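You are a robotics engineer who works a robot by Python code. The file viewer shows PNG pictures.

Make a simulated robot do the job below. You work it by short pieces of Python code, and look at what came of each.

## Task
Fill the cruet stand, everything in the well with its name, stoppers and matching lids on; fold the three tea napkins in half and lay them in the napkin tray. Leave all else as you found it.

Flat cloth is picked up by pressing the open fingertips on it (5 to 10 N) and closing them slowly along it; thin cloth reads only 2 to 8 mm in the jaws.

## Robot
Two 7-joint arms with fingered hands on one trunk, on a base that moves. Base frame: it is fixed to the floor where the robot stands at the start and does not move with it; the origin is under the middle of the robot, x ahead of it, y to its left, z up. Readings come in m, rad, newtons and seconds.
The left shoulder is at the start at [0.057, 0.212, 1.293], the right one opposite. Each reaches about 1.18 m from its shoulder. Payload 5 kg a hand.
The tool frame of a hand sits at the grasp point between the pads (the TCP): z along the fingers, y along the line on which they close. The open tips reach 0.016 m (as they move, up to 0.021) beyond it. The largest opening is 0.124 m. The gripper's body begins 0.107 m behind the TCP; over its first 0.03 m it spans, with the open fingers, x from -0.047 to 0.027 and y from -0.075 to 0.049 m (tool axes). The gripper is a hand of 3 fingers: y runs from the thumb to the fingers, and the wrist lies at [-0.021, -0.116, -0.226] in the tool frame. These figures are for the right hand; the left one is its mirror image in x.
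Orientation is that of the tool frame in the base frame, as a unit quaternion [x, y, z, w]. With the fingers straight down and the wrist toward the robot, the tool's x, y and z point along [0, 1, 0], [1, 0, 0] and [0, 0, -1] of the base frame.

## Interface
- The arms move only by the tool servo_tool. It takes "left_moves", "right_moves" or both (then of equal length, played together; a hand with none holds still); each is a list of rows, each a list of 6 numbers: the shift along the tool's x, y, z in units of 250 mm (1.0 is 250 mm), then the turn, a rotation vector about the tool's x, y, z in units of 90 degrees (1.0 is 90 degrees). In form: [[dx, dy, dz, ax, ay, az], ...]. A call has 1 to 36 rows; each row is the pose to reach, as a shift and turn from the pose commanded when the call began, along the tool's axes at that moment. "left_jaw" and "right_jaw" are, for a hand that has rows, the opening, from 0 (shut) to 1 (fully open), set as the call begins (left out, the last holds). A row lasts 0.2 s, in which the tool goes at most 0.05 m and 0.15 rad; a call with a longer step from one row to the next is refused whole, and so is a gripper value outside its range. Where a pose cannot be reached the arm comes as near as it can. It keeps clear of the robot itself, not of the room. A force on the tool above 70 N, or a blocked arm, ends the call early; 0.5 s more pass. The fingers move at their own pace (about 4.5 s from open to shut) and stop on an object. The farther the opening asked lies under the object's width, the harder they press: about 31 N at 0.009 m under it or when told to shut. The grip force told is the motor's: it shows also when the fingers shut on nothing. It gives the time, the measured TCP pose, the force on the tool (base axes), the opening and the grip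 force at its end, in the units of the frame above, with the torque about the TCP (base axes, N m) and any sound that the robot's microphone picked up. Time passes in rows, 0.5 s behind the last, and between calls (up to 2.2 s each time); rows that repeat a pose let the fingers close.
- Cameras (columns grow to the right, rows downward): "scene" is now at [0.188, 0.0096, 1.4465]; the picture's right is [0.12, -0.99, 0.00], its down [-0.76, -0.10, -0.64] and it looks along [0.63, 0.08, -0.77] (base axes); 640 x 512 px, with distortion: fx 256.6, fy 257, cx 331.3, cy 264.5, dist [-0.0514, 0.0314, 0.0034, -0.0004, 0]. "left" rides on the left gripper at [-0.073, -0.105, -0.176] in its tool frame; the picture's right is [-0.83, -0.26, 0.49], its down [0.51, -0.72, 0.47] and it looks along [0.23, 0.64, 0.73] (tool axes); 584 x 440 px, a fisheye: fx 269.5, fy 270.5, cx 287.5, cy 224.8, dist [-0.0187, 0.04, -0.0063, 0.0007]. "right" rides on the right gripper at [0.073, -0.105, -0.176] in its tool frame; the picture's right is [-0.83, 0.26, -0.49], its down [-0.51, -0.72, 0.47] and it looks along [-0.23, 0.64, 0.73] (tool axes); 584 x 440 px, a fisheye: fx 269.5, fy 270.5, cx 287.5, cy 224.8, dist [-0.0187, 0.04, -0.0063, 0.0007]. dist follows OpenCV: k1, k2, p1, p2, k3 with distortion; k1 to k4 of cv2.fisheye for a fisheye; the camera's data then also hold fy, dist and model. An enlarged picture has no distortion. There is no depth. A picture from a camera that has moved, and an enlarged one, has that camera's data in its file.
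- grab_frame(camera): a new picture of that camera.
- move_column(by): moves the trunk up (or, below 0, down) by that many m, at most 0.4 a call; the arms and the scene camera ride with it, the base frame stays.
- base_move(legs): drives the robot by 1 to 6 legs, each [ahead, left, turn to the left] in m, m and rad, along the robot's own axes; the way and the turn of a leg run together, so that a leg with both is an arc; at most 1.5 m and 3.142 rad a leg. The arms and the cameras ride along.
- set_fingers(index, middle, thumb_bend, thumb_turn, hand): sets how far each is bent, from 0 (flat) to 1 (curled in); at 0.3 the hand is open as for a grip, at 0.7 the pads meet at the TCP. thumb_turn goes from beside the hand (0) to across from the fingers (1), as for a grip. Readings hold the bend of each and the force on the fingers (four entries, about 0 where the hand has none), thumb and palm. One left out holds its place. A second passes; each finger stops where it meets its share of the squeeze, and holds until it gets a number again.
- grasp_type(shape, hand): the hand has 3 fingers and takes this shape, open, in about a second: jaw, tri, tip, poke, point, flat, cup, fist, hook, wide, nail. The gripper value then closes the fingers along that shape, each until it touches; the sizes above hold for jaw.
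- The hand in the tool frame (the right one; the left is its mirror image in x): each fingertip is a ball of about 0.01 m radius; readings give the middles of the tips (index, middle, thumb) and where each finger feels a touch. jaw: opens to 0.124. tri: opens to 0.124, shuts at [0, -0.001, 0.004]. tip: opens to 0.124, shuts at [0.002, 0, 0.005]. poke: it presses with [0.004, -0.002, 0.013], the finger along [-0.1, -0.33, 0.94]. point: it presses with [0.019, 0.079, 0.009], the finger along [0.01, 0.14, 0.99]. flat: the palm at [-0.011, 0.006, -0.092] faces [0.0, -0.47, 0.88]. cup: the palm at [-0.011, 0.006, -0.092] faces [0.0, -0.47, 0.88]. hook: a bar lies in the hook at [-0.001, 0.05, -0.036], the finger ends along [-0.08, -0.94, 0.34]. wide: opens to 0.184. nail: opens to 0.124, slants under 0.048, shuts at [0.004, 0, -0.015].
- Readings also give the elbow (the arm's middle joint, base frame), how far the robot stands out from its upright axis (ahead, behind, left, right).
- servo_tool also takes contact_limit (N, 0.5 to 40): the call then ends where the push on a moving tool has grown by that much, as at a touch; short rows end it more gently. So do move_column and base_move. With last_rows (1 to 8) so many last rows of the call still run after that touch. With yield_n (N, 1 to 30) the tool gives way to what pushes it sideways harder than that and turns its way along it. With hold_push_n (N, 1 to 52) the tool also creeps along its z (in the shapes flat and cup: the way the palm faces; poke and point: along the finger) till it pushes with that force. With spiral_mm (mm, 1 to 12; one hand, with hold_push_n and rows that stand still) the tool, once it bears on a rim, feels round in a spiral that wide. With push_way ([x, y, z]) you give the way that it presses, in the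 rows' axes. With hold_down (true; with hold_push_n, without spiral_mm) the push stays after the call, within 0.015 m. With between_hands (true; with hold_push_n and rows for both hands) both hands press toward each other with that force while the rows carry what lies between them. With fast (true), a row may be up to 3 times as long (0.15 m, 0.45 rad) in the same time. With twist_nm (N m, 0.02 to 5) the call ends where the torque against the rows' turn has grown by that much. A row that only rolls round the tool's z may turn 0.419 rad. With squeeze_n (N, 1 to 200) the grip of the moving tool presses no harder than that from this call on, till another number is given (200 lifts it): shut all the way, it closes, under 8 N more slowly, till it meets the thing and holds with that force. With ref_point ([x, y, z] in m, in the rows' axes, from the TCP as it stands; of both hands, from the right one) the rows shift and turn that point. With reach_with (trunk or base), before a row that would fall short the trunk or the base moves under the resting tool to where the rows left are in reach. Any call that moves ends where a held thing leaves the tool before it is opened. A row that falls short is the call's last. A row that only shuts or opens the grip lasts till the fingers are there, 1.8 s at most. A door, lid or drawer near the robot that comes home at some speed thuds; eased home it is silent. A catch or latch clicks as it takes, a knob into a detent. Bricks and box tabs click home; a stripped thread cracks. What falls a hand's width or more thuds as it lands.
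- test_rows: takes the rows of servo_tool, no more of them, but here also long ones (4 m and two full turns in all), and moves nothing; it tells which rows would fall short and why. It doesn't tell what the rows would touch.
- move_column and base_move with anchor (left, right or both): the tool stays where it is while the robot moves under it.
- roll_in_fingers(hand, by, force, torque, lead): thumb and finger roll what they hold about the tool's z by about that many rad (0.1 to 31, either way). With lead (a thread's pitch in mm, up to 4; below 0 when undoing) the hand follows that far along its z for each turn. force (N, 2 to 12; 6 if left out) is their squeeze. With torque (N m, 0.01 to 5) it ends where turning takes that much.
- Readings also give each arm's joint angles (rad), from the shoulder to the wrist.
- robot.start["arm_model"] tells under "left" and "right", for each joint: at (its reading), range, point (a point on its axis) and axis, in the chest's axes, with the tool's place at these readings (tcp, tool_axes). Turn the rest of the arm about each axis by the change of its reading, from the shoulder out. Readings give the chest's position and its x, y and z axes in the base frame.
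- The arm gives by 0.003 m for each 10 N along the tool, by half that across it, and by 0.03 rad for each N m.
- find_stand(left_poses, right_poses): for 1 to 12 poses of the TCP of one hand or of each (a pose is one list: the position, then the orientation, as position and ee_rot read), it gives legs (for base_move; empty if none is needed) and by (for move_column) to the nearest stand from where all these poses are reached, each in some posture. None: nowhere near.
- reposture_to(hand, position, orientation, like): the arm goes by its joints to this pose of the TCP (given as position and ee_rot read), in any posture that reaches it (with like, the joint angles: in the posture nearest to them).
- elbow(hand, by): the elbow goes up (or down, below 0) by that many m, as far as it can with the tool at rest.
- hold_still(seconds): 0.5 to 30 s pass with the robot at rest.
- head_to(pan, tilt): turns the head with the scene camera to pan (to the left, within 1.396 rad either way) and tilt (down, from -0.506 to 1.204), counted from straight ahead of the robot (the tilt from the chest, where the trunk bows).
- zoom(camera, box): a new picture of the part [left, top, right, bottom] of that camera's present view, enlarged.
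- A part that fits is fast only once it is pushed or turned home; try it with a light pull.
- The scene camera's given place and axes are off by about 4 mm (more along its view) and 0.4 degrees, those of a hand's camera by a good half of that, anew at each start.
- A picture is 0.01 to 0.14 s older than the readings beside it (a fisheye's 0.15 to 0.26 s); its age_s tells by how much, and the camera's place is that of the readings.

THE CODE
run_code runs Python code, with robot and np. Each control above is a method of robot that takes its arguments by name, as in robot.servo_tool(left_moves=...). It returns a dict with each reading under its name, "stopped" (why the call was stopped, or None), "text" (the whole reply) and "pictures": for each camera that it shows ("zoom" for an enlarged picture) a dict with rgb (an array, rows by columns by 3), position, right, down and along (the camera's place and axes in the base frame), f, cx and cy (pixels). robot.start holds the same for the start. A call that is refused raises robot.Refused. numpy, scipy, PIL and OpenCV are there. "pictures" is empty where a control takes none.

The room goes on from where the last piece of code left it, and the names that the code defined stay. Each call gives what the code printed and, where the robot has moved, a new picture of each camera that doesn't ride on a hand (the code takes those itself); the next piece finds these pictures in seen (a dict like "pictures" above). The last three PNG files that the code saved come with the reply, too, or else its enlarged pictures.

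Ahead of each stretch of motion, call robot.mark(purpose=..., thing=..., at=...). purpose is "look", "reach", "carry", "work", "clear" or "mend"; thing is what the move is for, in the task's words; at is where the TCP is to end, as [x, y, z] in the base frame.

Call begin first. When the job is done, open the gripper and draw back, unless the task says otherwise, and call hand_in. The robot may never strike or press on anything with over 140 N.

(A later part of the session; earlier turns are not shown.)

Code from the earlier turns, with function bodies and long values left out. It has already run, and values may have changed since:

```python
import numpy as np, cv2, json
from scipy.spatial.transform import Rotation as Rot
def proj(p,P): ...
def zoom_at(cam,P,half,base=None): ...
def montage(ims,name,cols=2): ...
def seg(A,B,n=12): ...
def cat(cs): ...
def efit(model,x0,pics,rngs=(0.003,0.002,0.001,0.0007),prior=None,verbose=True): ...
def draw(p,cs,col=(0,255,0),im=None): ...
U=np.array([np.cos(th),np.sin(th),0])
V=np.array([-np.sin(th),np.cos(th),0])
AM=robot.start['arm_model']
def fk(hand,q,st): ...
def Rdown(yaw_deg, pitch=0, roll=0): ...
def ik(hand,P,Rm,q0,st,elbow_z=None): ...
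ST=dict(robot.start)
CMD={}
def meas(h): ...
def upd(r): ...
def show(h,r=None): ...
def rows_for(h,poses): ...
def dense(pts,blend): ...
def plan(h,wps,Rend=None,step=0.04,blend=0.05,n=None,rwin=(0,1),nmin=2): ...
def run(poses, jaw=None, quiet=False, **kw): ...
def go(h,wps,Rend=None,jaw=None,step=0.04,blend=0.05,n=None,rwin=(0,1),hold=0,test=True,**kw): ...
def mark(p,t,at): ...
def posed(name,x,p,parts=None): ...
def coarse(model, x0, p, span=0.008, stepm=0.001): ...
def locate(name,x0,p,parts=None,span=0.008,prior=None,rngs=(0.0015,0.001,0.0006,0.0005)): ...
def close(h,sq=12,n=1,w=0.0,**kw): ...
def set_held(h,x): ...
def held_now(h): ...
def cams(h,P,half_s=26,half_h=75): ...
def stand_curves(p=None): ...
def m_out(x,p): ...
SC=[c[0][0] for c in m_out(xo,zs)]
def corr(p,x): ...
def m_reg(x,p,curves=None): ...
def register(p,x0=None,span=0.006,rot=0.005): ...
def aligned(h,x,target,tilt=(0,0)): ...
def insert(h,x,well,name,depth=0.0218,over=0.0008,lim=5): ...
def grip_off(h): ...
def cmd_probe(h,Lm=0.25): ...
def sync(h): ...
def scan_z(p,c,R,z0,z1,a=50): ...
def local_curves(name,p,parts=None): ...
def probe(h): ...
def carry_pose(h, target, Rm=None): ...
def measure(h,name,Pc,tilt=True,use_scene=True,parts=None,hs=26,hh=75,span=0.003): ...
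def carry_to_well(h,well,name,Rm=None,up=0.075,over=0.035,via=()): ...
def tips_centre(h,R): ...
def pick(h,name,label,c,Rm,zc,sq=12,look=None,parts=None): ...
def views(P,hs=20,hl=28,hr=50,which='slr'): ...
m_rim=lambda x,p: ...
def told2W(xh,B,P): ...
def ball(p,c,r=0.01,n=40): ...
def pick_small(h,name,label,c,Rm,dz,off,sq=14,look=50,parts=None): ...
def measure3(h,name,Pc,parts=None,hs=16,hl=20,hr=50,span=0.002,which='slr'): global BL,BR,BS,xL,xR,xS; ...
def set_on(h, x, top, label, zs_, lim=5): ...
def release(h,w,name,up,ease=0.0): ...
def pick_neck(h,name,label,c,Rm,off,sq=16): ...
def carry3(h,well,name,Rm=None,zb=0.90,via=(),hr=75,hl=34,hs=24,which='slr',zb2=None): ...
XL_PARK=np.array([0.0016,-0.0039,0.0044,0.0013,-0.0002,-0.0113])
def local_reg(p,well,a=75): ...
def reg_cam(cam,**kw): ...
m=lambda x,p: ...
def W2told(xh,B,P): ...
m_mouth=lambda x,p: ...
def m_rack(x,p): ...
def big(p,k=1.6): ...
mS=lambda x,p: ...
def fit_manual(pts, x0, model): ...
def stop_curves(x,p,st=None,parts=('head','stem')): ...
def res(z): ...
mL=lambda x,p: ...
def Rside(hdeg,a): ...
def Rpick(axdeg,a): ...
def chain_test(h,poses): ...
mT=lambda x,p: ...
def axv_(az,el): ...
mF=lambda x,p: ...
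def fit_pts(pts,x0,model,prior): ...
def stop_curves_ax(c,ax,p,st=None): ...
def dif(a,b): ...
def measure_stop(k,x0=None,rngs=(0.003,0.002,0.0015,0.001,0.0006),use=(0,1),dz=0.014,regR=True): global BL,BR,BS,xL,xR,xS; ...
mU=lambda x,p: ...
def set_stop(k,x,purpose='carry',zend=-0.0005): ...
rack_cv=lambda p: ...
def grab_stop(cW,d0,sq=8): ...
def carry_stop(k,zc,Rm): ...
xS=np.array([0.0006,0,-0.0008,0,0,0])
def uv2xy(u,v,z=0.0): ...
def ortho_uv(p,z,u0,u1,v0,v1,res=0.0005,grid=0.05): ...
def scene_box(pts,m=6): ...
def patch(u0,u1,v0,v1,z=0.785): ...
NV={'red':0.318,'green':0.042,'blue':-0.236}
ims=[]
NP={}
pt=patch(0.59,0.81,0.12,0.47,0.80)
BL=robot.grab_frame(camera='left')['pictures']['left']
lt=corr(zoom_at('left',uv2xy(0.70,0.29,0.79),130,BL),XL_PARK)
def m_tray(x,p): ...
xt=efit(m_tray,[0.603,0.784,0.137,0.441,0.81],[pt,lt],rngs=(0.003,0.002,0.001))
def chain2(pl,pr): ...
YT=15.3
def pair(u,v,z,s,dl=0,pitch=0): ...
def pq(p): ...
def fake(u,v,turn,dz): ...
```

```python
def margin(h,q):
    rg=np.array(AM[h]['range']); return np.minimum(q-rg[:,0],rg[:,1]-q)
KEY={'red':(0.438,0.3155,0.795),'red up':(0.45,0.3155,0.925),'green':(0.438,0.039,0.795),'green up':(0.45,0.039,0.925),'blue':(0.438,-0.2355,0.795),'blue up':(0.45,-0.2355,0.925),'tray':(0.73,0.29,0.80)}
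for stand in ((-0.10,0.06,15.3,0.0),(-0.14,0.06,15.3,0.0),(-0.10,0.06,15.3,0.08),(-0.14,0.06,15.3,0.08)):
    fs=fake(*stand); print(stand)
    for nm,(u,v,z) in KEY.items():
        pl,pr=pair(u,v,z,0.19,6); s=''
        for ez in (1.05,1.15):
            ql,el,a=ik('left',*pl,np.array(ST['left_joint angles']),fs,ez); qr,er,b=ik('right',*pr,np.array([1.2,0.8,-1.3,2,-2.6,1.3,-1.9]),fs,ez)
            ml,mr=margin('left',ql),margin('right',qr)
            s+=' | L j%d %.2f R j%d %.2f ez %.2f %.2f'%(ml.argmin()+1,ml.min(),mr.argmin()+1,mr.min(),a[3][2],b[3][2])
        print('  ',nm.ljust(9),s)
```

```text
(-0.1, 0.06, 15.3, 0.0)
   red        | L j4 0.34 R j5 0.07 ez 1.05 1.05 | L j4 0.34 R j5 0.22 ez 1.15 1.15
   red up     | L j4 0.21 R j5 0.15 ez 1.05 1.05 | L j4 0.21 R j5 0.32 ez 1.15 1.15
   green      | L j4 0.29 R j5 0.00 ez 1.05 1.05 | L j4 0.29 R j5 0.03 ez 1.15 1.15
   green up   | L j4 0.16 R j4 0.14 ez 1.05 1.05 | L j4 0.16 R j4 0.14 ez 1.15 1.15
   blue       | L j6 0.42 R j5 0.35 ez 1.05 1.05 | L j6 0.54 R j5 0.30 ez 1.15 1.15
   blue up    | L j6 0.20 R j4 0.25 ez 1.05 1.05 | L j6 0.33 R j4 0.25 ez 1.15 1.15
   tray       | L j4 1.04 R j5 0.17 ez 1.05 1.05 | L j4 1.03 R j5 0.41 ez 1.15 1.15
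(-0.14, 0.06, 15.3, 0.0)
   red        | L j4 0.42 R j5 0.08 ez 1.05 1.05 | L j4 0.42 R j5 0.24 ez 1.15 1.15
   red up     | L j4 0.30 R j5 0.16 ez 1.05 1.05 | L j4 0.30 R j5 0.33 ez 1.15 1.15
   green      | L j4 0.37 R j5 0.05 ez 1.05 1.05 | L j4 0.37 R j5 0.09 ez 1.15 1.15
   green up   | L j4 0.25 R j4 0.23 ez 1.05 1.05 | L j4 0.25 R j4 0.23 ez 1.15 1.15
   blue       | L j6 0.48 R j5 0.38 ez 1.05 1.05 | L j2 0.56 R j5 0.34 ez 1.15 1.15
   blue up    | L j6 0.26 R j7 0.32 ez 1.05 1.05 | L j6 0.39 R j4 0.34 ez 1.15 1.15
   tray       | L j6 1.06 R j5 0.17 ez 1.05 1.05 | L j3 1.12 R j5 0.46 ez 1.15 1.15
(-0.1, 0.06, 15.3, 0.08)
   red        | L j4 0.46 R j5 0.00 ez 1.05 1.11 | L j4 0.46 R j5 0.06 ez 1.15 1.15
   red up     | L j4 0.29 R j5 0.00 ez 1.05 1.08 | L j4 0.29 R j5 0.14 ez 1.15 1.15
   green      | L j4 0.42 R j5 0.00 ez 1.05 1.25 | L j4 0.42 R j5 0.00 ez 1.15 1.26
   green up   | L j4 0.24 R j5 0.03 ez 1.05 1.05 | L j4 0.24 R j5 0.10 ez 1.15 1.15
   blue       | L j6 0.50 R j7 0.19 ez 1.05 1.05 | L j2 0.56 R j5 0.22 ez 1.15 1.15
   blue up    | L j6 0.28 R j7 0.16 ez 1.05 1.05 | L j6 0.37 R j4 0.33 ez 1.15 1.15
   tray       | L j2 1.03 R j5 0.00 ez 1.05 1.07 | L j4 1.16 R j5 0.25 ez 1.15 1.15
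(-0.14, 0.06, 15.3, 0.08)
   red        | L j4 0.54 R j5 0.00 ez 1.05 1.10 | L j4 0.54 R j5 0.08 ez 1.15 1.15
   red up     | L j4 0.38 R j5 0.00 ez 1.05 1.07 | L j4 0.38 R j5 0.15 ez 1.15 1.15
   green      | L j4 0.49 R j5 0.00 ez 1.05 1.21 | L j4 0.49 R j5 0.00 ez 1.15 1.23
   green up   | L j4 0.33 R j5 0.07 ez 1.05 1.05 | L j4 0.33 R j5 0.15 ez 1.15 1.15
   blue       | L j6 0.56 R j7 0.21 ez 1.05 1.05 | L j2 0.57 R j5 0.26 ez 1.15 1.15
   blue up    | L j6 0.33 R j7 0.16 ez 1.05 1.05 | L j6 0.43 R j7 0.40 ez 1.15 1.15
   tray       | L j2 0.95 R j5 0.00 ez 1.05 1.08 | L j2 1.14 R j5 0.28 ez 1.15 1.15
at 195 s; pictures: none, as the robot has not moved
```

```python
release('right',0.042,'stopper',0.06)
go('right',[CMD['right'][0]+[0,0,0.06]],n=4,test=False)
BL=robot.grab_frame(camera='left')['pictures']['left']
k1=zoom_at('left',[0.69,0.16,0.86],70,BL)
mark('reach','red napkin',uv2xy(0.438,0.22,0.795))
r=upd(robot.base_move(legs=[[-0.149,0.031,0.267]],contact_limit=15)); print(r['text'])
probe('left'); probe('right')
for h in ('left','right'): print(h,meas(h)[0]@U,meas(h)[0]@V,meas(h)[0][2])
montage([k1],'m1.png',1)
```

```text
released right 0.0432 [0.0, 0.2, -0.1] None
right t 198.3 P [0.6847 0.2578 0.9655] cmd-P [-0.0797 -0.3873 -0.124 ] ang err 0.30 F [0.0, 0.3, 0.1] w 0.0436 gf 0.0 elbow [0.5272, -0.1981, 1.1989] q [ 1.75  0.04 -1.57  1.6  -2.41  1.6  -1.5 ] stopped: None
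   extra {"right joints allow a turn about the tool's z of": [4.887, -1.222]}
time: 201.8
left_position: [0.3445, 0.6235, 0.9608]
left_ee_rot: [0.675, 0.738, -0.001, 0.002]
left_wrist_force: [0.4, -0.2, 0.1]
left_ft_torque: [0.04, 0.07, 0.02]
left_gripper_width: 0.0511
left_grasp_force: 0.1
left_shape: jaw
left_bend: [0.53, 0.53, 0.54, 1.0]
left_finger forces: [0.1, 0.0, 0.0, 0.1, 0.0, 0.1]
left_fingertips: [[-0.009, 0.0351, 0.0045], [0.0157, 0.0362, 0.0053], [0.0005, -0.0366, 0.0031]]
left_joint angles: [0.791, 1.398, -0.536, 1.981, 1.14, -0.915, 0.403]
left_elbow: [-0.21, 0.7013, 1.2139]
right_position: [0.4402, 0.4402, 0.9657]
right_ee_rot: [0.64, 0.768, 0.003, -0.005]
right_wrist_force: [-0.1, 0.0, -0.1]
right_ft_torque: [0.0, -0.02, 0.0]
right_gripper_width: 0.0436
right_grasp_force: 0.0
right_shape: tip
right_bend: [0.56, 0.93, 0.56, 1.0]
right_finger forces: [0.0, 0.0, 0.0, 0.1, 0.1, 0.0]
right_fingertips: [[0.0007, 0.0309, 0.0051], [-0.0131, -0.0048, -0.057], [0.0004, -0.031, 0.0025]]
right_joint angles: [1.754, 0.045, -1.569, 1.604, -2.414, 1.604, -1.504]
right_elbow: [0.408, -0.041, 1.1979]
trunk travel left (down, up): [-0.483, 0.08]
robot x, y, heading: [-0.1504, 0.0116, 0.263]
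stands out: [0.75, 0.26, 0.76, 0.29]
chest position: [-0.1157, 0.0216, 1.3011]
chest axes: [[0.8953, 0.2437, -0.3729], [-0.2626, 0.9649, 0.0], [0.3599, 0.0979, 0.9279]]
head pan, tilt: [0.124, 0.88]
left 0.4968148773121215 0.5104972846953661 0.9608
right 0.5407550921998798 0.3084412590103655 0.9657
at 202 s; pictures: scene, m1.png
```

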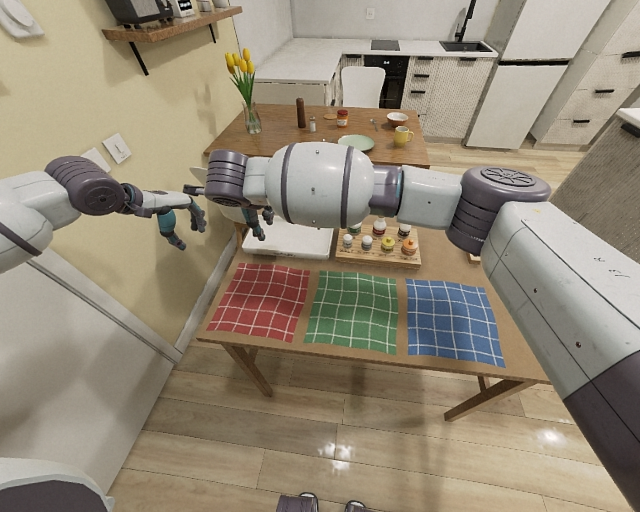

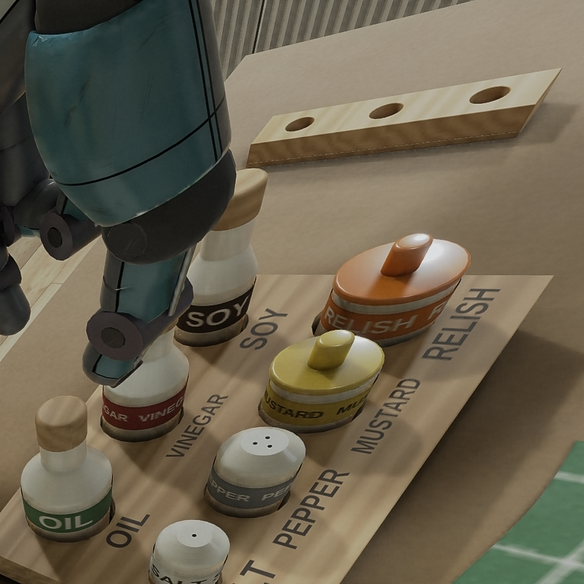

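```python
BS=robot.grab_frame(camera='scene')['pictures']['scene']
xS=np.zeros(6); pw=scene_box(SC,4)
xS=register(pw,span=0.008,rot=0.004); print(xS)
ims=[]
for k,v in NV.items():
    NP[k]=patch(0.29,0.58,v-0.14,v+0.14); ims.append(ortho_uv(NP[k],0.7855,0.28,0.585,v-0.15,v+0.15))
montage(ims,'n1.png',3); montage([draw(corr(pw,xS),stand_curves(pw))],'m1.png',1)
for k,v in {'red':0.3155,'green':0.039,'blue':-0.2355}.items():
    for s,dl in ((0.19,0),(0.19,6)):
        way=[pair(0.47,0.3155,0.93,0.2,dl),pair(0.45,v,0.90,s,dl),pair(0.438,v,0.795,s,dl),pair(0.44,v,0.93,s,dl),pair(0.47,(v+0.29)/2,0.93,s,dl),pair(0.5,0.29,0.93,s,dl),pair(0.64,0.29,0.93,s,dl),pair(0.68,0.29,0.84,s,dl),pair(0.73,0.29,0.80,s,dl)]
        print(k,s,dl,chain2([w[0] for w in way],[w[1] for w in way]))
```

```text
fit [ 0.0026 -0.0019 -0.0012  0.0009  0.0004 -0.0002] med res mm 0.01 n 189
[ 0.0026 -0.0019 -0.0012  0.0009  0.0004 -0.0002]
red 0.19 0 ['every row is in reach']
red 0.19 6 ['every row is in reach']
green 0.19 0 ['every row is in reach']
green 0.19 6 ['every row is in reach']
blue 0.19 0 ['every row is in reach']
blue 0.19 6 ['every row is in reach']
at 202 s; pictures: scene, n1.png, m1.png
```

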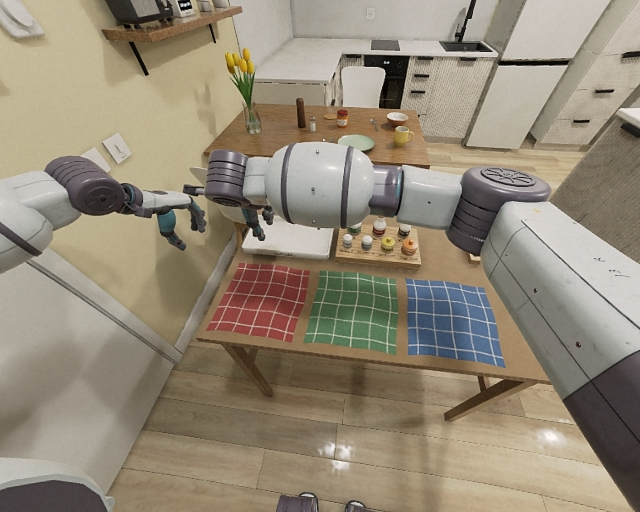

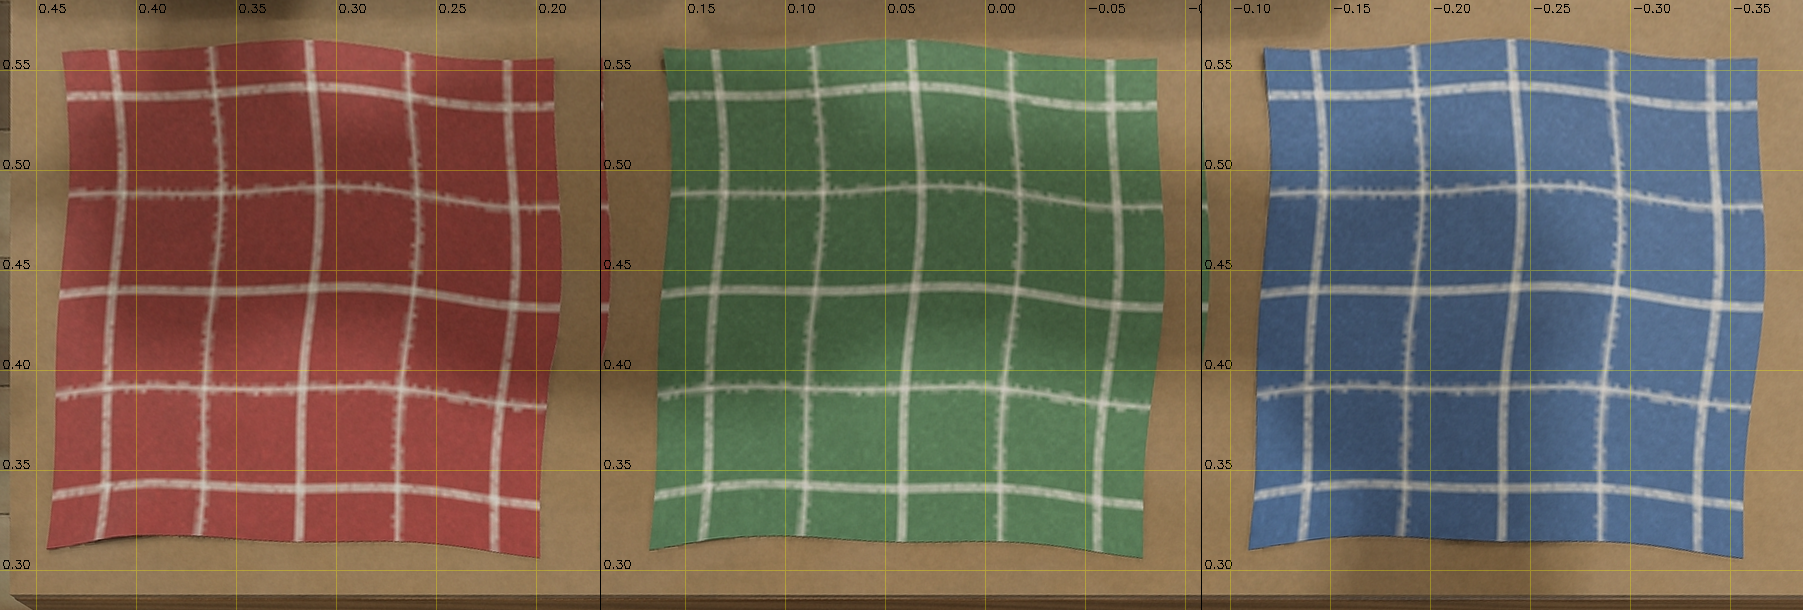

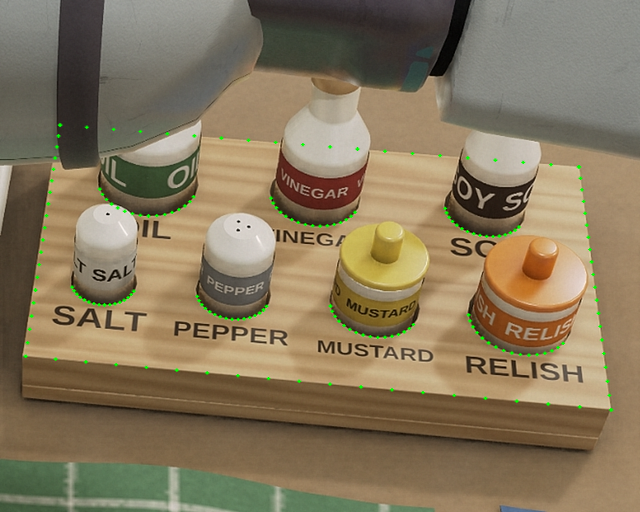

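```python
D0={'left':uv2xy(0.003,-0.003,0.004),'right':uv2xy(0.005,-0.005,0.005)}
SEP=0.188; DL=4
def hp2_(u,v,z,s=None,pitch=0,du=(0,0)):
    s=SEP if s is None else s
    return {'left':(uv2xy(u+du[0],v+s/2,z)-D0['left'],Rdown(YT-DL,pitch)),'right':(uv2xy(u+du[1],v-s/2,z)-D0['right'],Rdown(YT+DL,pitch))}
def go2(wps,jaw=None,step=0.035,blend=0.04,n=None,rwin=(0,1),test=True,**kw):
    if n is None: n=max(len(plan(h,[w[h][0] for w in wps],wps[-1][h][1],step,blend,None,rwin)) for h in ('left','right'))
    ps={h:plan(h,[w[h][0] for w in wps],wps[-1][h][1],step,blend,n,rwin) for h in ('left','right')}
    if test:
        t=chain2(ps['left'],ps['right'])
        if 'every row is in reach' not in t[0]: raise RuntimeError(t)
    return run(ps,None if jaw is None else {'left':jaw,'right':jaw},**kw)
NC={'red':0.3155,'green':0.039,'blue':-0.2355}; UM=0.4368; DU=(0.002,-0.002)
t=hp2_(UM,NC['red'],0.80,du=DU)
mark('reach','red napkin',t['right'][0])
r=upd(robot.grasp_type(shape='jaw',hand='right')); probe('right'); probe('left')
go2([hp2_(UM+0.01,NC['red'],0.90,s=0.195),hp2_(UM,NC['red'],0.825,du=DU)],jaw=0.05,n=13,rwin=(0,0.7),blend=0.06,squeeze_n=20)
for h in ('left','right'): print(ST[h+'_fingertips'])
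def handview(h,P,half):
    B=robot.grab_frame(camera=h)['pictures'][h]; return zoom_at(h,P,half,B)
ims=[]
for h in ('left','right'):
    P,Rm=meas(h); p=handview(h,[P[0],P[1],0.785],120); p=corr(p,np.r_[D0[h],0,0,0])
    im=ortho_uv(p,0.7855,0.33,0.55,(P@V)-0.11,(P@V)+0.11,res=0.0004); ims.append(im)
ps_=patch(0.29,0.58,0.17,0.46)
montage(ims+[ps_],'n1.png',3)
```

```text
left t 205.7 P [0.3121 0.513  0.8207] cmd-P [-0.5935 -0.1242  0.3   ] ang err 0.25 F [0.1, 0.2, 0.2] w 0.0504 gf 0.0 elbow [-0.208, 0.678, 1.1289] q [ 0.59  1.24 -0.62  2.13  0.6  -0.94  0.85] stopped: None
   extra {"left joints allow a turn about the tool's z of": [3.84, -2.094], "right joints allow a turn about the tool's z of": [5.411, -1.396]}
right t 205.7 P [0.3548 0.3325 0.8199] cmd-P [-0.0005 -0.6151  0.1   ] ang err 0.24 F [0.1, -0.1, -0.1] w 0.0504 gf 0.1 elbow [0.4052, -0.1359, 1.1212] q [ 1.6   0.24 -1.77  1.9  -2.64  1.51 -1.41] stopped: None
   extra {"left joints allow a turn about the tool's z of": [3.84, -2.094], "right joints allow a turn about the tool's z of": [5.411, -1.396]}
[[-0.0077, 0.0347, 0.005], [0.0163, 0.0349, 0.0051], [0.0002, -0.0357, 0.0027]]
[[0.0081, 0.0344, 0.0052], [-0.0151, 0.0354, 0.0046], [0.0002, -0.0363, 0.0029]]
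at 206 s; pictures: scene, n1.png
```

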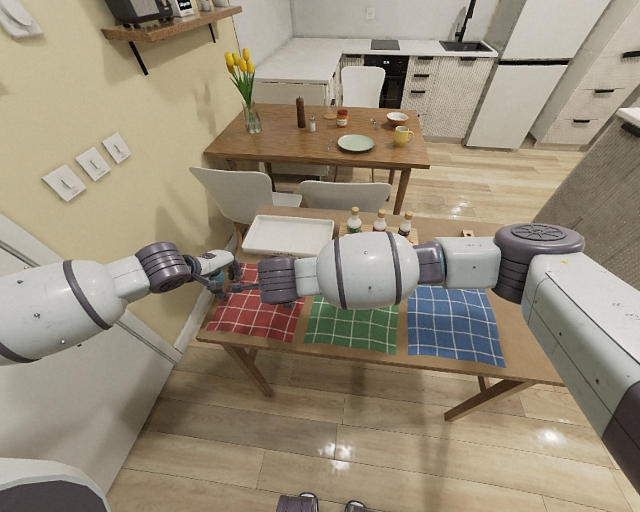

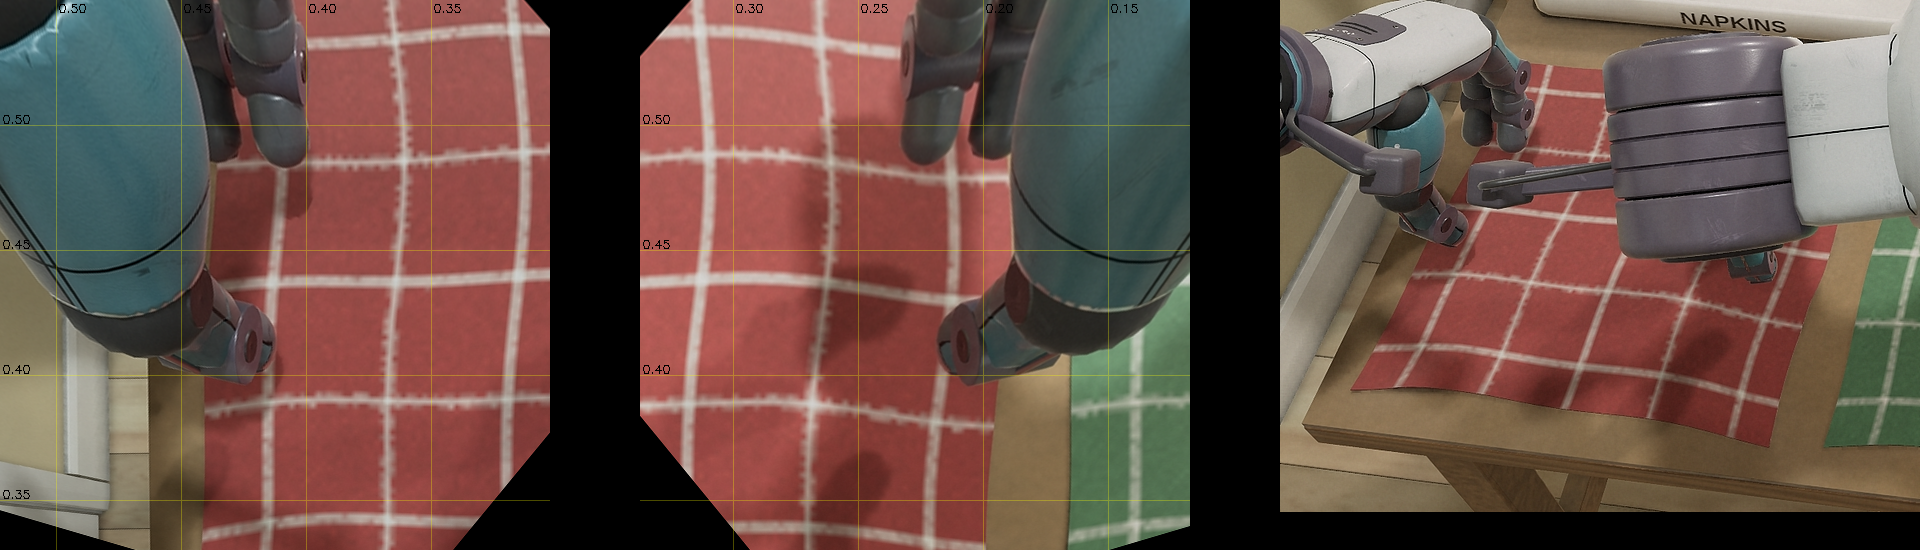

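```python
D0['left']+=U*0.0015; D0['right']+=U*0.002
t=hp2_(UM,NC['red'],0.804,du=DU)
mark('reach','red napkin',t['right'][0])
go2([t],n=3,test=False)
mark('work','red napkin',t['right'][0]-[0,0,0.004])
r=run({h:[CMD[h]]*6 for h in ('left','right')},hold_push_n=7)
for h in ('left','right'): probe(h); print(h,ST[h+'_fingertips'],ST[h+'_finger forces'],CMD[h][0])
```

```text
left t 206.7 P [0.3109 0.5131 0.8001] cmd-P [-0.8403 -0.62   -0.1   ] ang err 0.25 F [0.4, 0.3, -0.1] w 0.0504 gf 0.0 elbow [-0.209, 0.6739, 1.1179] q [ 0.56  1.22 -0.63  2.11  0.56 -0.92  0.86] stopped: None
   extra {"left joints allow a turn about the tool's z of": [3.84, -1.396], "right joints allow a turn about the tool's z of": [5.411, -1.396]}
right t 206.7 P [0.3539 0.331  0.7995] cmd-P [-1.0296  0.3571 -0.5   ] ang err 0.24 F [0.0, 0.4, -0.1] w 0.0504 gf 0.1 elbow [0.401, -0.137, 1.112] q [ 1.58  0.23 -1.79  1.88 -2.66  1.49 -1.4 ] stopped: None
   extra {"left joints allow a turn about the tool's z of": [3.84, -1.396], "right joints allow a turn about the tool's z of": [5.411, -1.396]}
left t 208.4 P [0.3101 0.5119 0.7953] cmd-P [-0.0403  0.58    4.7   ] ang err 0.28 F [0.7, 1.1, 7.9] w 0.0486 gf 0.0 elbow [-0.2079, 0.6729, 1.115] q [ 0.56  1.22 -0.63  2.1   0.56 -0.92  0.85] stopped: None
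   extra {'left_mean force': [0.53, 1.13, 5.08], 'left_touch': [None, None, [-0.0057, -0.0404, 0.0153]], 'right_mean force': [0.39, -0.48, 4.67], 'right_touch': [None, None, [0.0049, -0.0409, 0.0166]], "left joints allow a turn about the tool's z of": [3.665, -1.396], "right joints allow a turn about the tool's z of": [5.411, -1.396]}
right t 208.4 P [0.3531 0.3308 0.7931] cmd-P [-0.2296  0.5571  5.9   ] ang err 0.37 F [0.3, -1.0, 6.8] w 0.0508 gf 0.0 elbow [0.3991, -0.1361, 1.1079] q [ 1.57  0.23 -1.8   1.87 -2.67  1.48 -1.4 ] stopped: None
   extra {'left_mean force': [0.53, 1.13, 5.08], 'left_touch': [None, None, [-0.0057, -0.0404, 0.0153]], 'right_mean force': [0.39, -0.48, 4.67], 'right_touch': [None, None, [0.0049, -0.0409, 0.0166]], "left joints allow a turn about the tool's z of": [3.665, -1.396], "right joints allow a turn about the tool's z of": [5.411, -1.396]}
left [[-0.0095, 0.0342, 0.0043], [0.0146, 0.0342, 0.0042], [0.0005, -0.0354, 0.0042]] [0.3, 0.0, 0.0, 0.1, 3.1, 0.0] [0.3106 0.5128 0.7906]
right [[0.0087, 0.0338, 0.0054], [-0.0151, 0.0354, 0.0046], [0.0002, -0.0363, 0.0029]] [0.1, 0.2, 0.1, 0.0, 1.4, 0.0] [0.353  0.3315 0.7902]
at 208 s; pictures: scene
```

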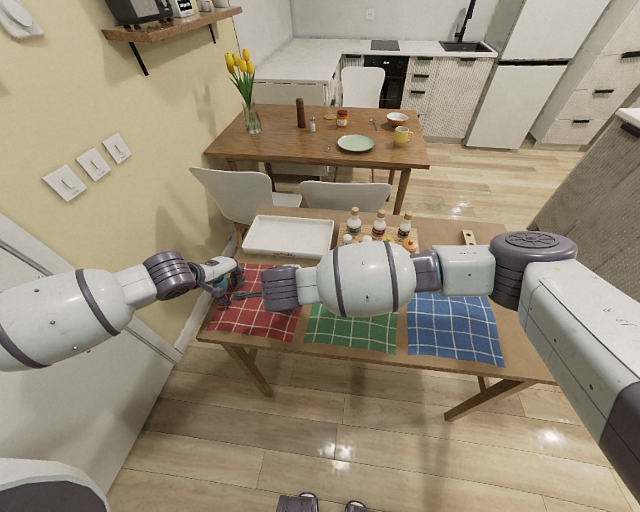

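```python
r=run({h:[CMD[h]]*11 for h in ('left','right')},{'left':0,'right':0},hold_push_n=6,squeeze_n=20)
for h in ('left','right'): probe(h); print(h,ST[h+'_fingertips'],ST[h+'_finger forces'],CMD[h][0])
def look_cloth(name='n1.png',half=130,dz=-0.02):
    ims=[]
    for h in ('left','right'):
        P,Rm=meas(h); B=robot.grab_frame(camera=h)['pictures'][h]; ims.append(B)
    c=(meas('left')[0]+meas('right')[0])/2; u,v=c@U,c@V
    ps_=scene_box([uv2xy(u+a,v+b,z) for a in (-0.14,0.14) for b in (-0.15,0.15) for z in (0.785,c[2]+0.02)])
    montage([big(i,1.25) for i in ims]+[ps_],name,3); return ims,ps_
_=look_cloth()
```

```text
left t 214.2 P [0.3106 0.512  0.7944] cmd-P [-0.0208  0.7635 -3.8333] ang err 0.26 F [-0.1, 1.7, 6.3] w 0.0 gf 20.3 elbow [-0.209, 0.6729, 1.1141] q [ 0.56  1.21 -0.63  2.1   0.56 -0.91  0.86] stopped: None
   extra {'left_mean force': [-0.03, 1.25, 6.26], 'right_mean force': [0.97, -0.08, 6.23], 'right_touch': [[0.0132, 0.02, 0.0141], None, None], "left joints allow a turn about the tool's z of": [3.665, -1.396], "right joints allow a turn about the tool's z of": [5.411, -1.396]}
right t 214.2 P [0.3531 0.3313 0.7916] cmd-P [-0.1311  0.1912 -1.3779] ang err 0.19 F [1.1, 0.0, 5.8] w 0.0032 gf 19.8 elbow [0.399, -0.1351, 1.1077] q [ 1.57  0.23 -1.8   1.87 -2.68  1.48 -1.4 ] stopped: None
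   extra {'left_mean force': [-0.03, 1.25, 6.26], 'right_mean force': [0.97, -0.08, 6.23], 'right_touch': [[0.0132, 0.02, 0.0141], None, None], "left joints allow a turn about the tool's z of": [3.665, -1.396], "right joints allow a turn about the tool's z of": [5.411, -1.396]}
left [[-0.01, 0.0077, 0.0033], [0.0158, 0.0011, 0.004], [0.0002, -0.0038, 0.0032]] [0.0, 0.1, 0.0, 0.0, 0.0, 0.1] [0.3102 0.5125 0.7918]
right [[0.0076, 0.0204, 0.0033], [-0.0162, -0.0039, 0.0018], [0.0016, 0.001, -0.0002]] [4.7, 0.0, 0.1, 0.0, 0.1, 0.0] [0.3531 0.3317 0.788 ]
at 214 s; pictures: scene
```

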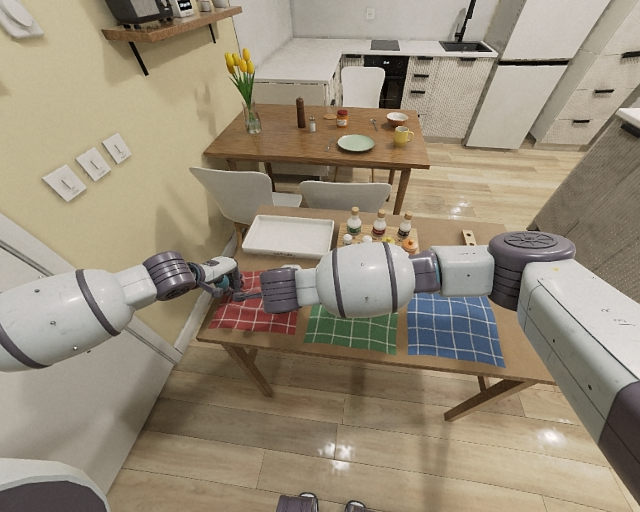

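View /workdir/runs/start0/n1.png

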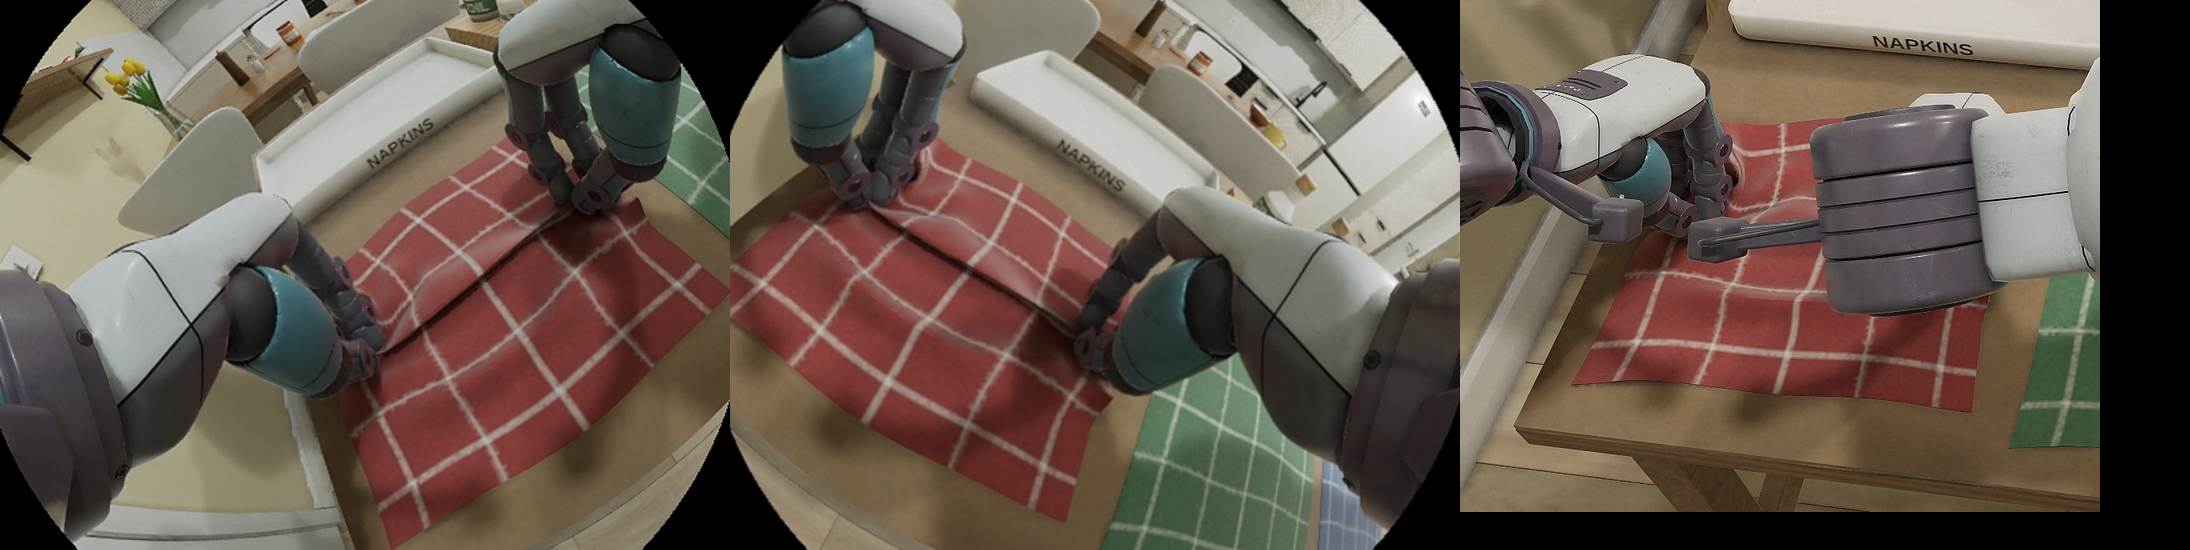

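```python
def pinch_views(name='n2.png',half=45):
    ims=[]
    for h,o in (('left','right'),('right','left')):
        P,Rm=meas(o); ims.append(handview(h,P+Rm@[0,0,0.0],half))
    for h in ('left','right'):
        P,Rm=meas(h); ims.append(handview(h,P+Rm@[0,0,0.005],half))
    montage(ims,name,2)
pinch_views()
ims=[]
for h in ('left','right'):
    p=corr(robot.grab_frame(camera=h)['pictures'][h],np.r_[D0[h]+U*0.001,0,0,0]); ims.append(ortho_uv(p,0.7855,0.28,0.585,0.165,0.465))
montage(ims,'n3.png',2)
```

```text
at 214 s; pictures: n2.png, n3.png
```

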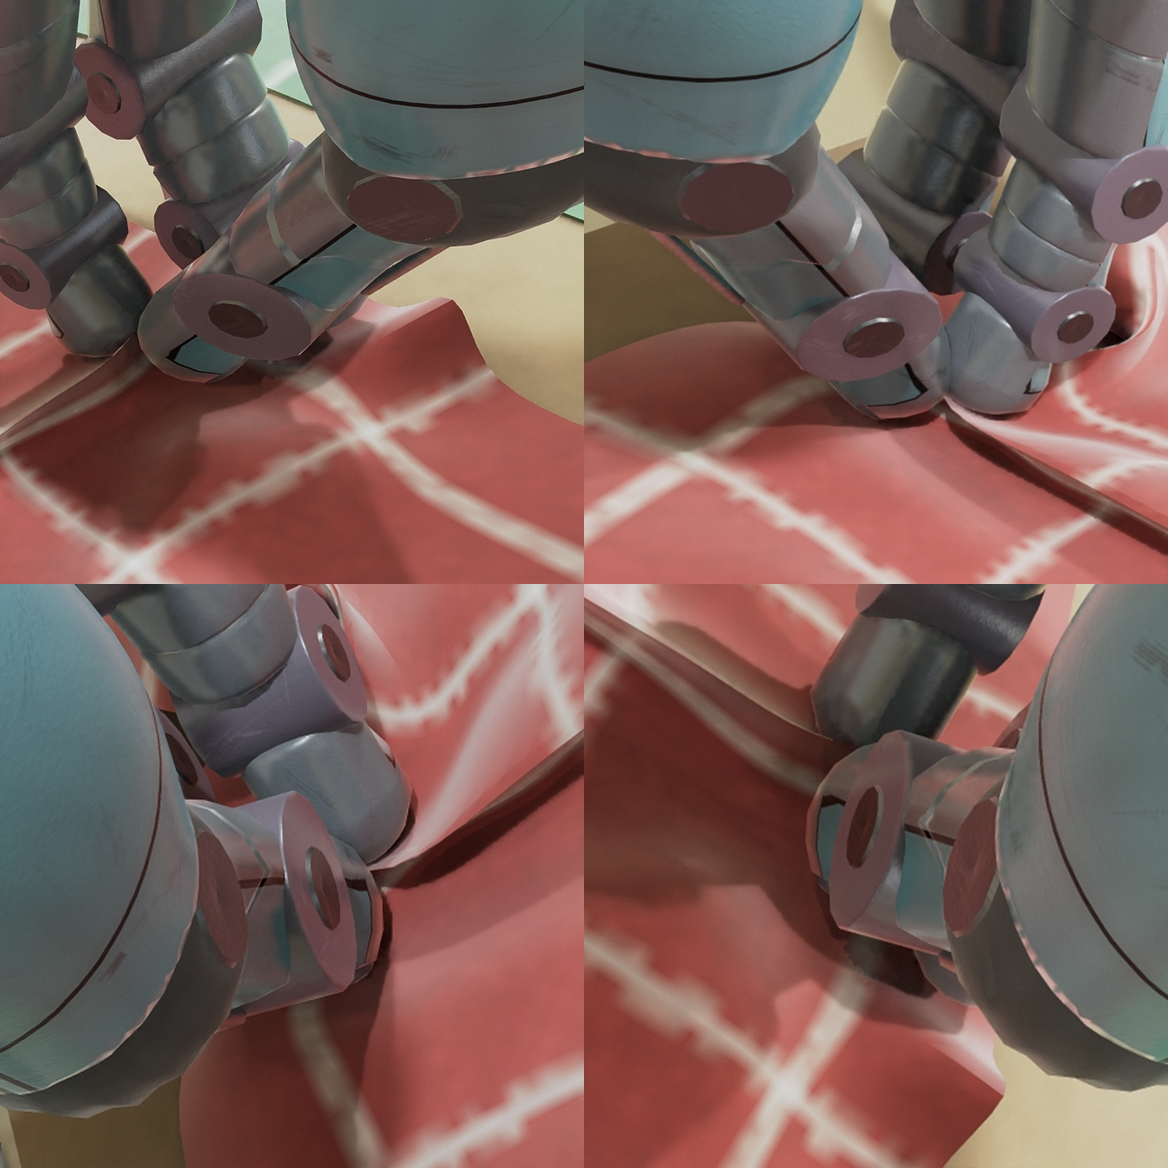

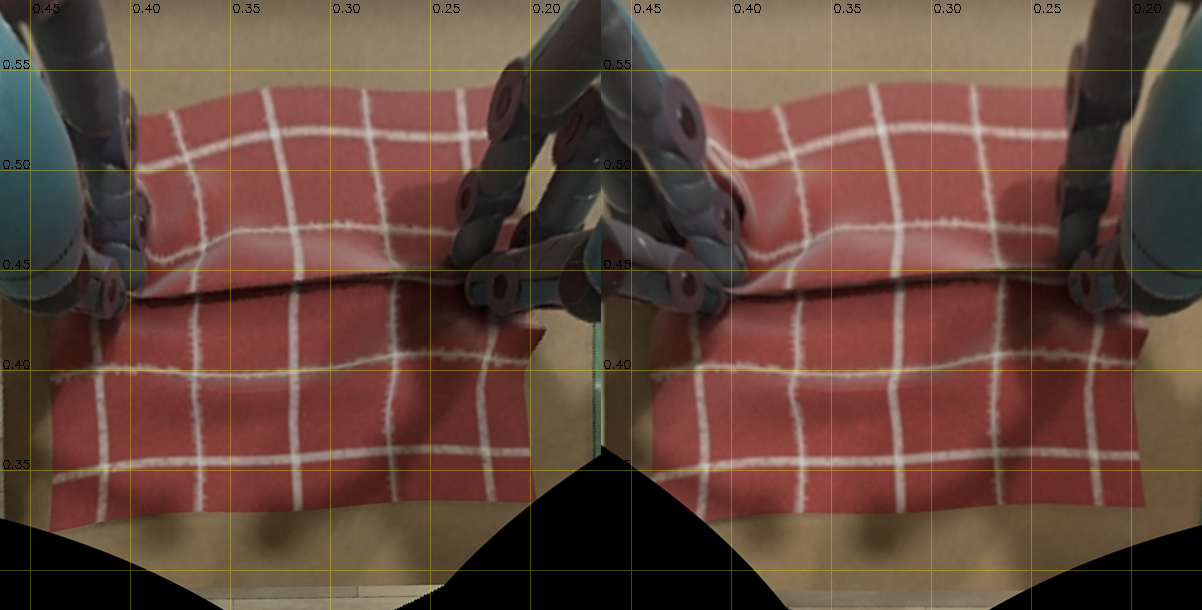

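```python
mark('work','red napkin',meas('right')[0]+[0,0,0.14])
ps={h:[(np.r_[CMD[h][0][:2],z],CMD[h][1]) for z in (0.795,0.80,0.807,0.815,0.823,0.828)] for h in ('left','right')}
r=run(ps)
for h in ('left','right'): print(h,ST[h+'_fingertips'],ST[h+'_finger forces'])
_=look_cloth('n4.png'); pinch_views('n5.png',55)
```

```text
left t 215.9 P [0.3104 0.5127 0.8281] cmd-P [-0.2259 -0.1544 -0.1   ] ang err 0.16 F [0.3, 0.2, -0.4] w 0.0 gf 2.9 elbow [-0.209, 0.68, 1.1331] q [ 0.58  1.25 -0.61  2.14  0.62 -0.95  0.85] stopped: None
   extra {"left joints allow a turn about the tool's z of": [3.84, -2.094], "right joints allow a turn about the tool's z of": [5.411, -1.396]}
right t 215.9 P [0.3533 0.3311 0.8281] cmd-P [-0.2434  0.5905 -0.1   ] ang err 0.14 F [0.0, 0.1, -0.3] w 0.0032 gf 20.7 elbow [0.4071, -0.1352, 1.1271] q [ 1.61  0.23 -1.77  1.92 -2.62  1.52 -1.41] stopped: None
   extra {"left joints allow a turn about the tool's z of": [3.84, -2.094], "right joints allow a turn about the tool's z of": [5.411, -1.396]}
left [[-0.0085, 0.0088, 0.0048], [0.0147, 0.0037, 0.004], [0.0014, -0.0046, 0.0016]] [0.0, 0.0, 0.0, 0.0, 0.0, 0.0]
right [[0.0076, 0.0204, 0.0033], [-0.0162, -0.0039, 0.0018], [0.0016, 0.001, -0.0002]] [0.0, 0.1, 0.0, 0.1, 0.1, 0.0]
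at 216 s; pictures: scene, n5.png
```

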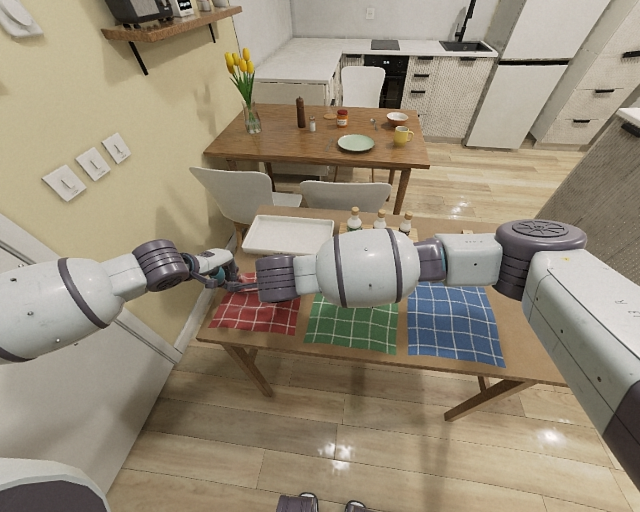

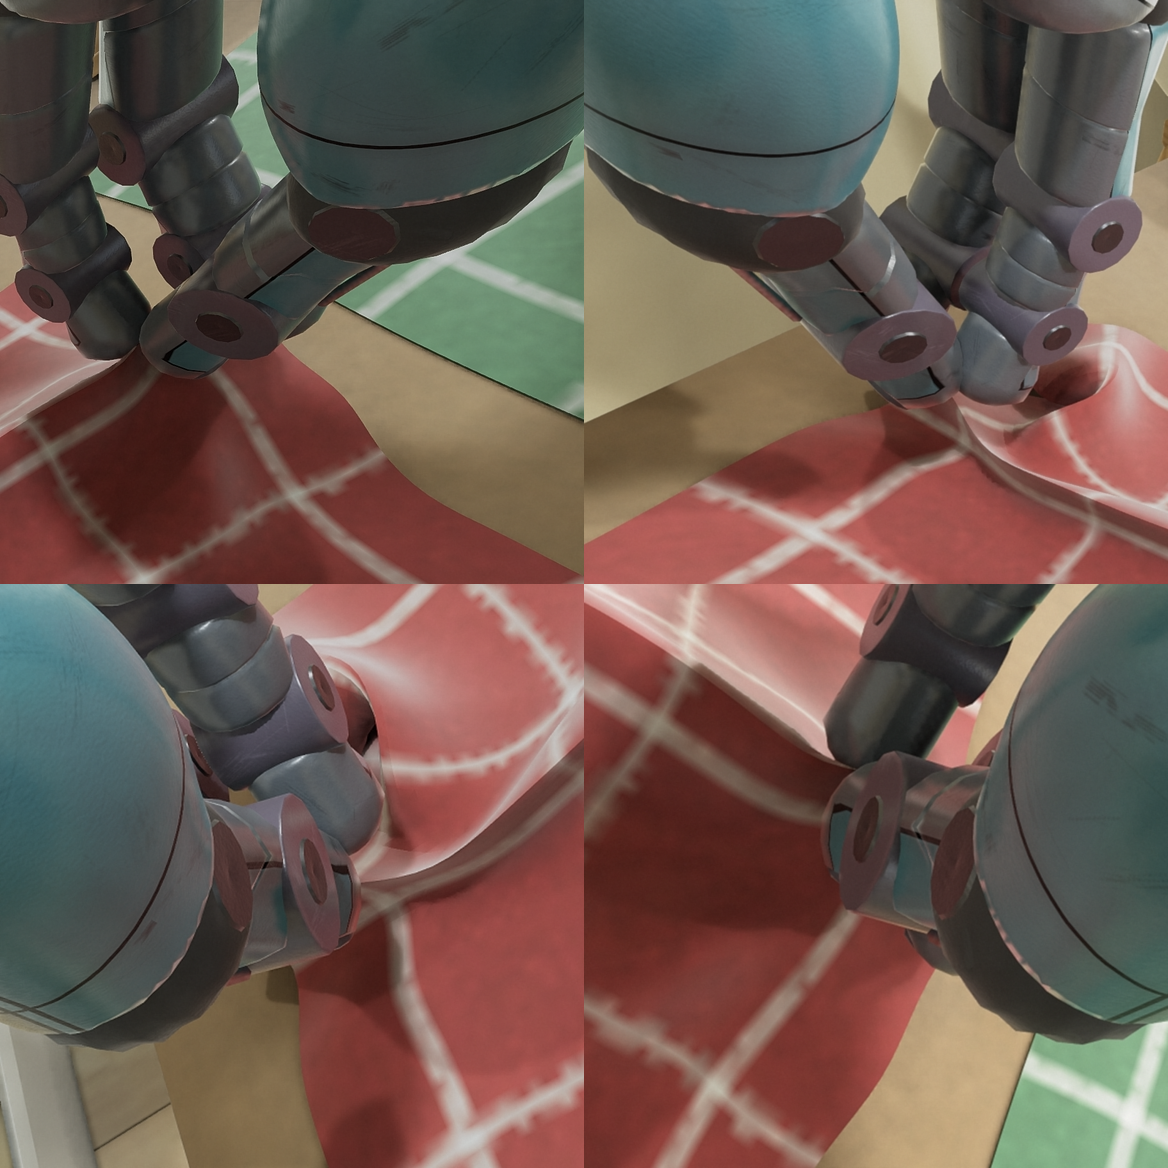

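View /workdir/runs/start0/n4.png

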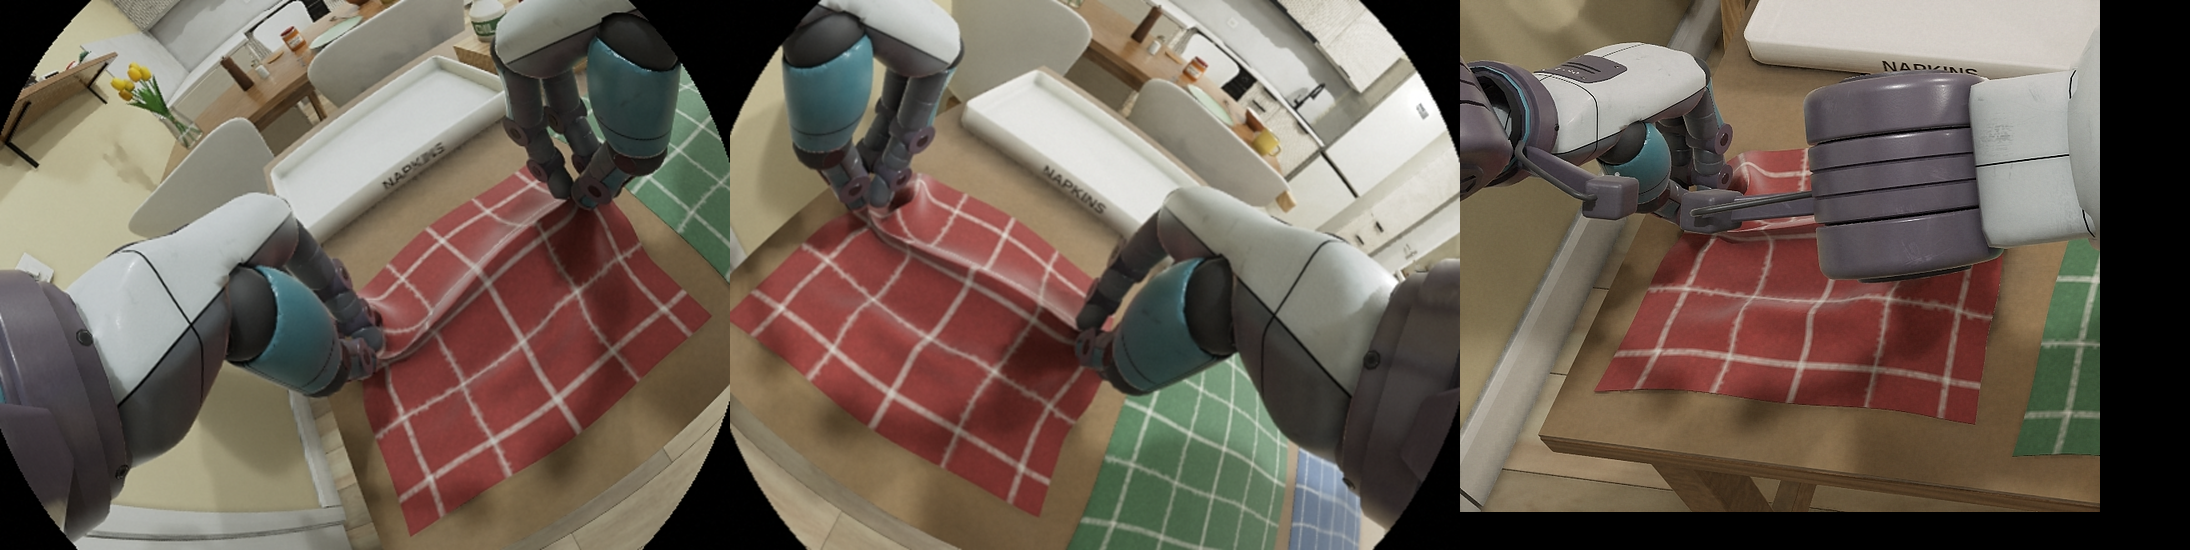

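```python
ps={h:[(np.r_[CMD[h][0][:2],z],CMD[h][1]) for z in (0.833,0.842,0.852,0.862,0.868)] for h in ('left','right')}
r=run(ps)
for h in ('left','right'): print(h,ST[h+'_fingertips'],ST[h+'_finger forces'])
ims,ps_=look_cloth('n0.png'); montage(ims+[ps_],'n4.png',3); pinch_views('n5.png',60)
```

```text
left t 217.4 P [0.3106 0.5122 0.8684] cmd-P [-0.4259  0.3456 -0.4   ] ang err 0.19 F [0.7, 0.4, -0.1] w 0.0 gf 3.1 elbow [-0.2102, 0.686, 1.1531] q [ 0.62  1.29 -0.58  2.19  0.69 -0.99  0.85] stopped: None
   extra {"left joints allow a turn about the tool's z of": [3.84, -1.222], "right joints allow a turn about the tool's z of": [4.887, -1.396]}
right t 217.4 P [0.3533 0.3313 0.8679] cmd-P [-0.2434  0.3905  0.1   ] ang err 0.14 F [0.2, 0.2, -0.1] w 0.0032 gf 19.9 elbow [0.414, -0.1348, 1.148] q [ 1.66  0.24 -1.73  1.96 -2.57  1.57 -1.42] stopped: None
   extra {"left joints allow a turn about the tool's z of": [3.84, -1.222], "right joints allow a turn about the tool's z of": [4.887, -1.396]}
left [[-0.0085, 0.0088, 0.0048], [0.0162, 0.0053, 0.0057], [0.001, -0.0054, 0.003]] [0.1, 0.0, 0.1, 0.0, 0.0, 0.1]
right [[0.0076, 0.0204, 0.0033], [-0.0162, -0.0039, 0.0018], [0.0016, 0.001, -0.0002]] [0.0, 0.0, 0.0, 0.1, 0.0, 0.0]
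at 218 s; pictures: scene, n4.png, n5.png
```

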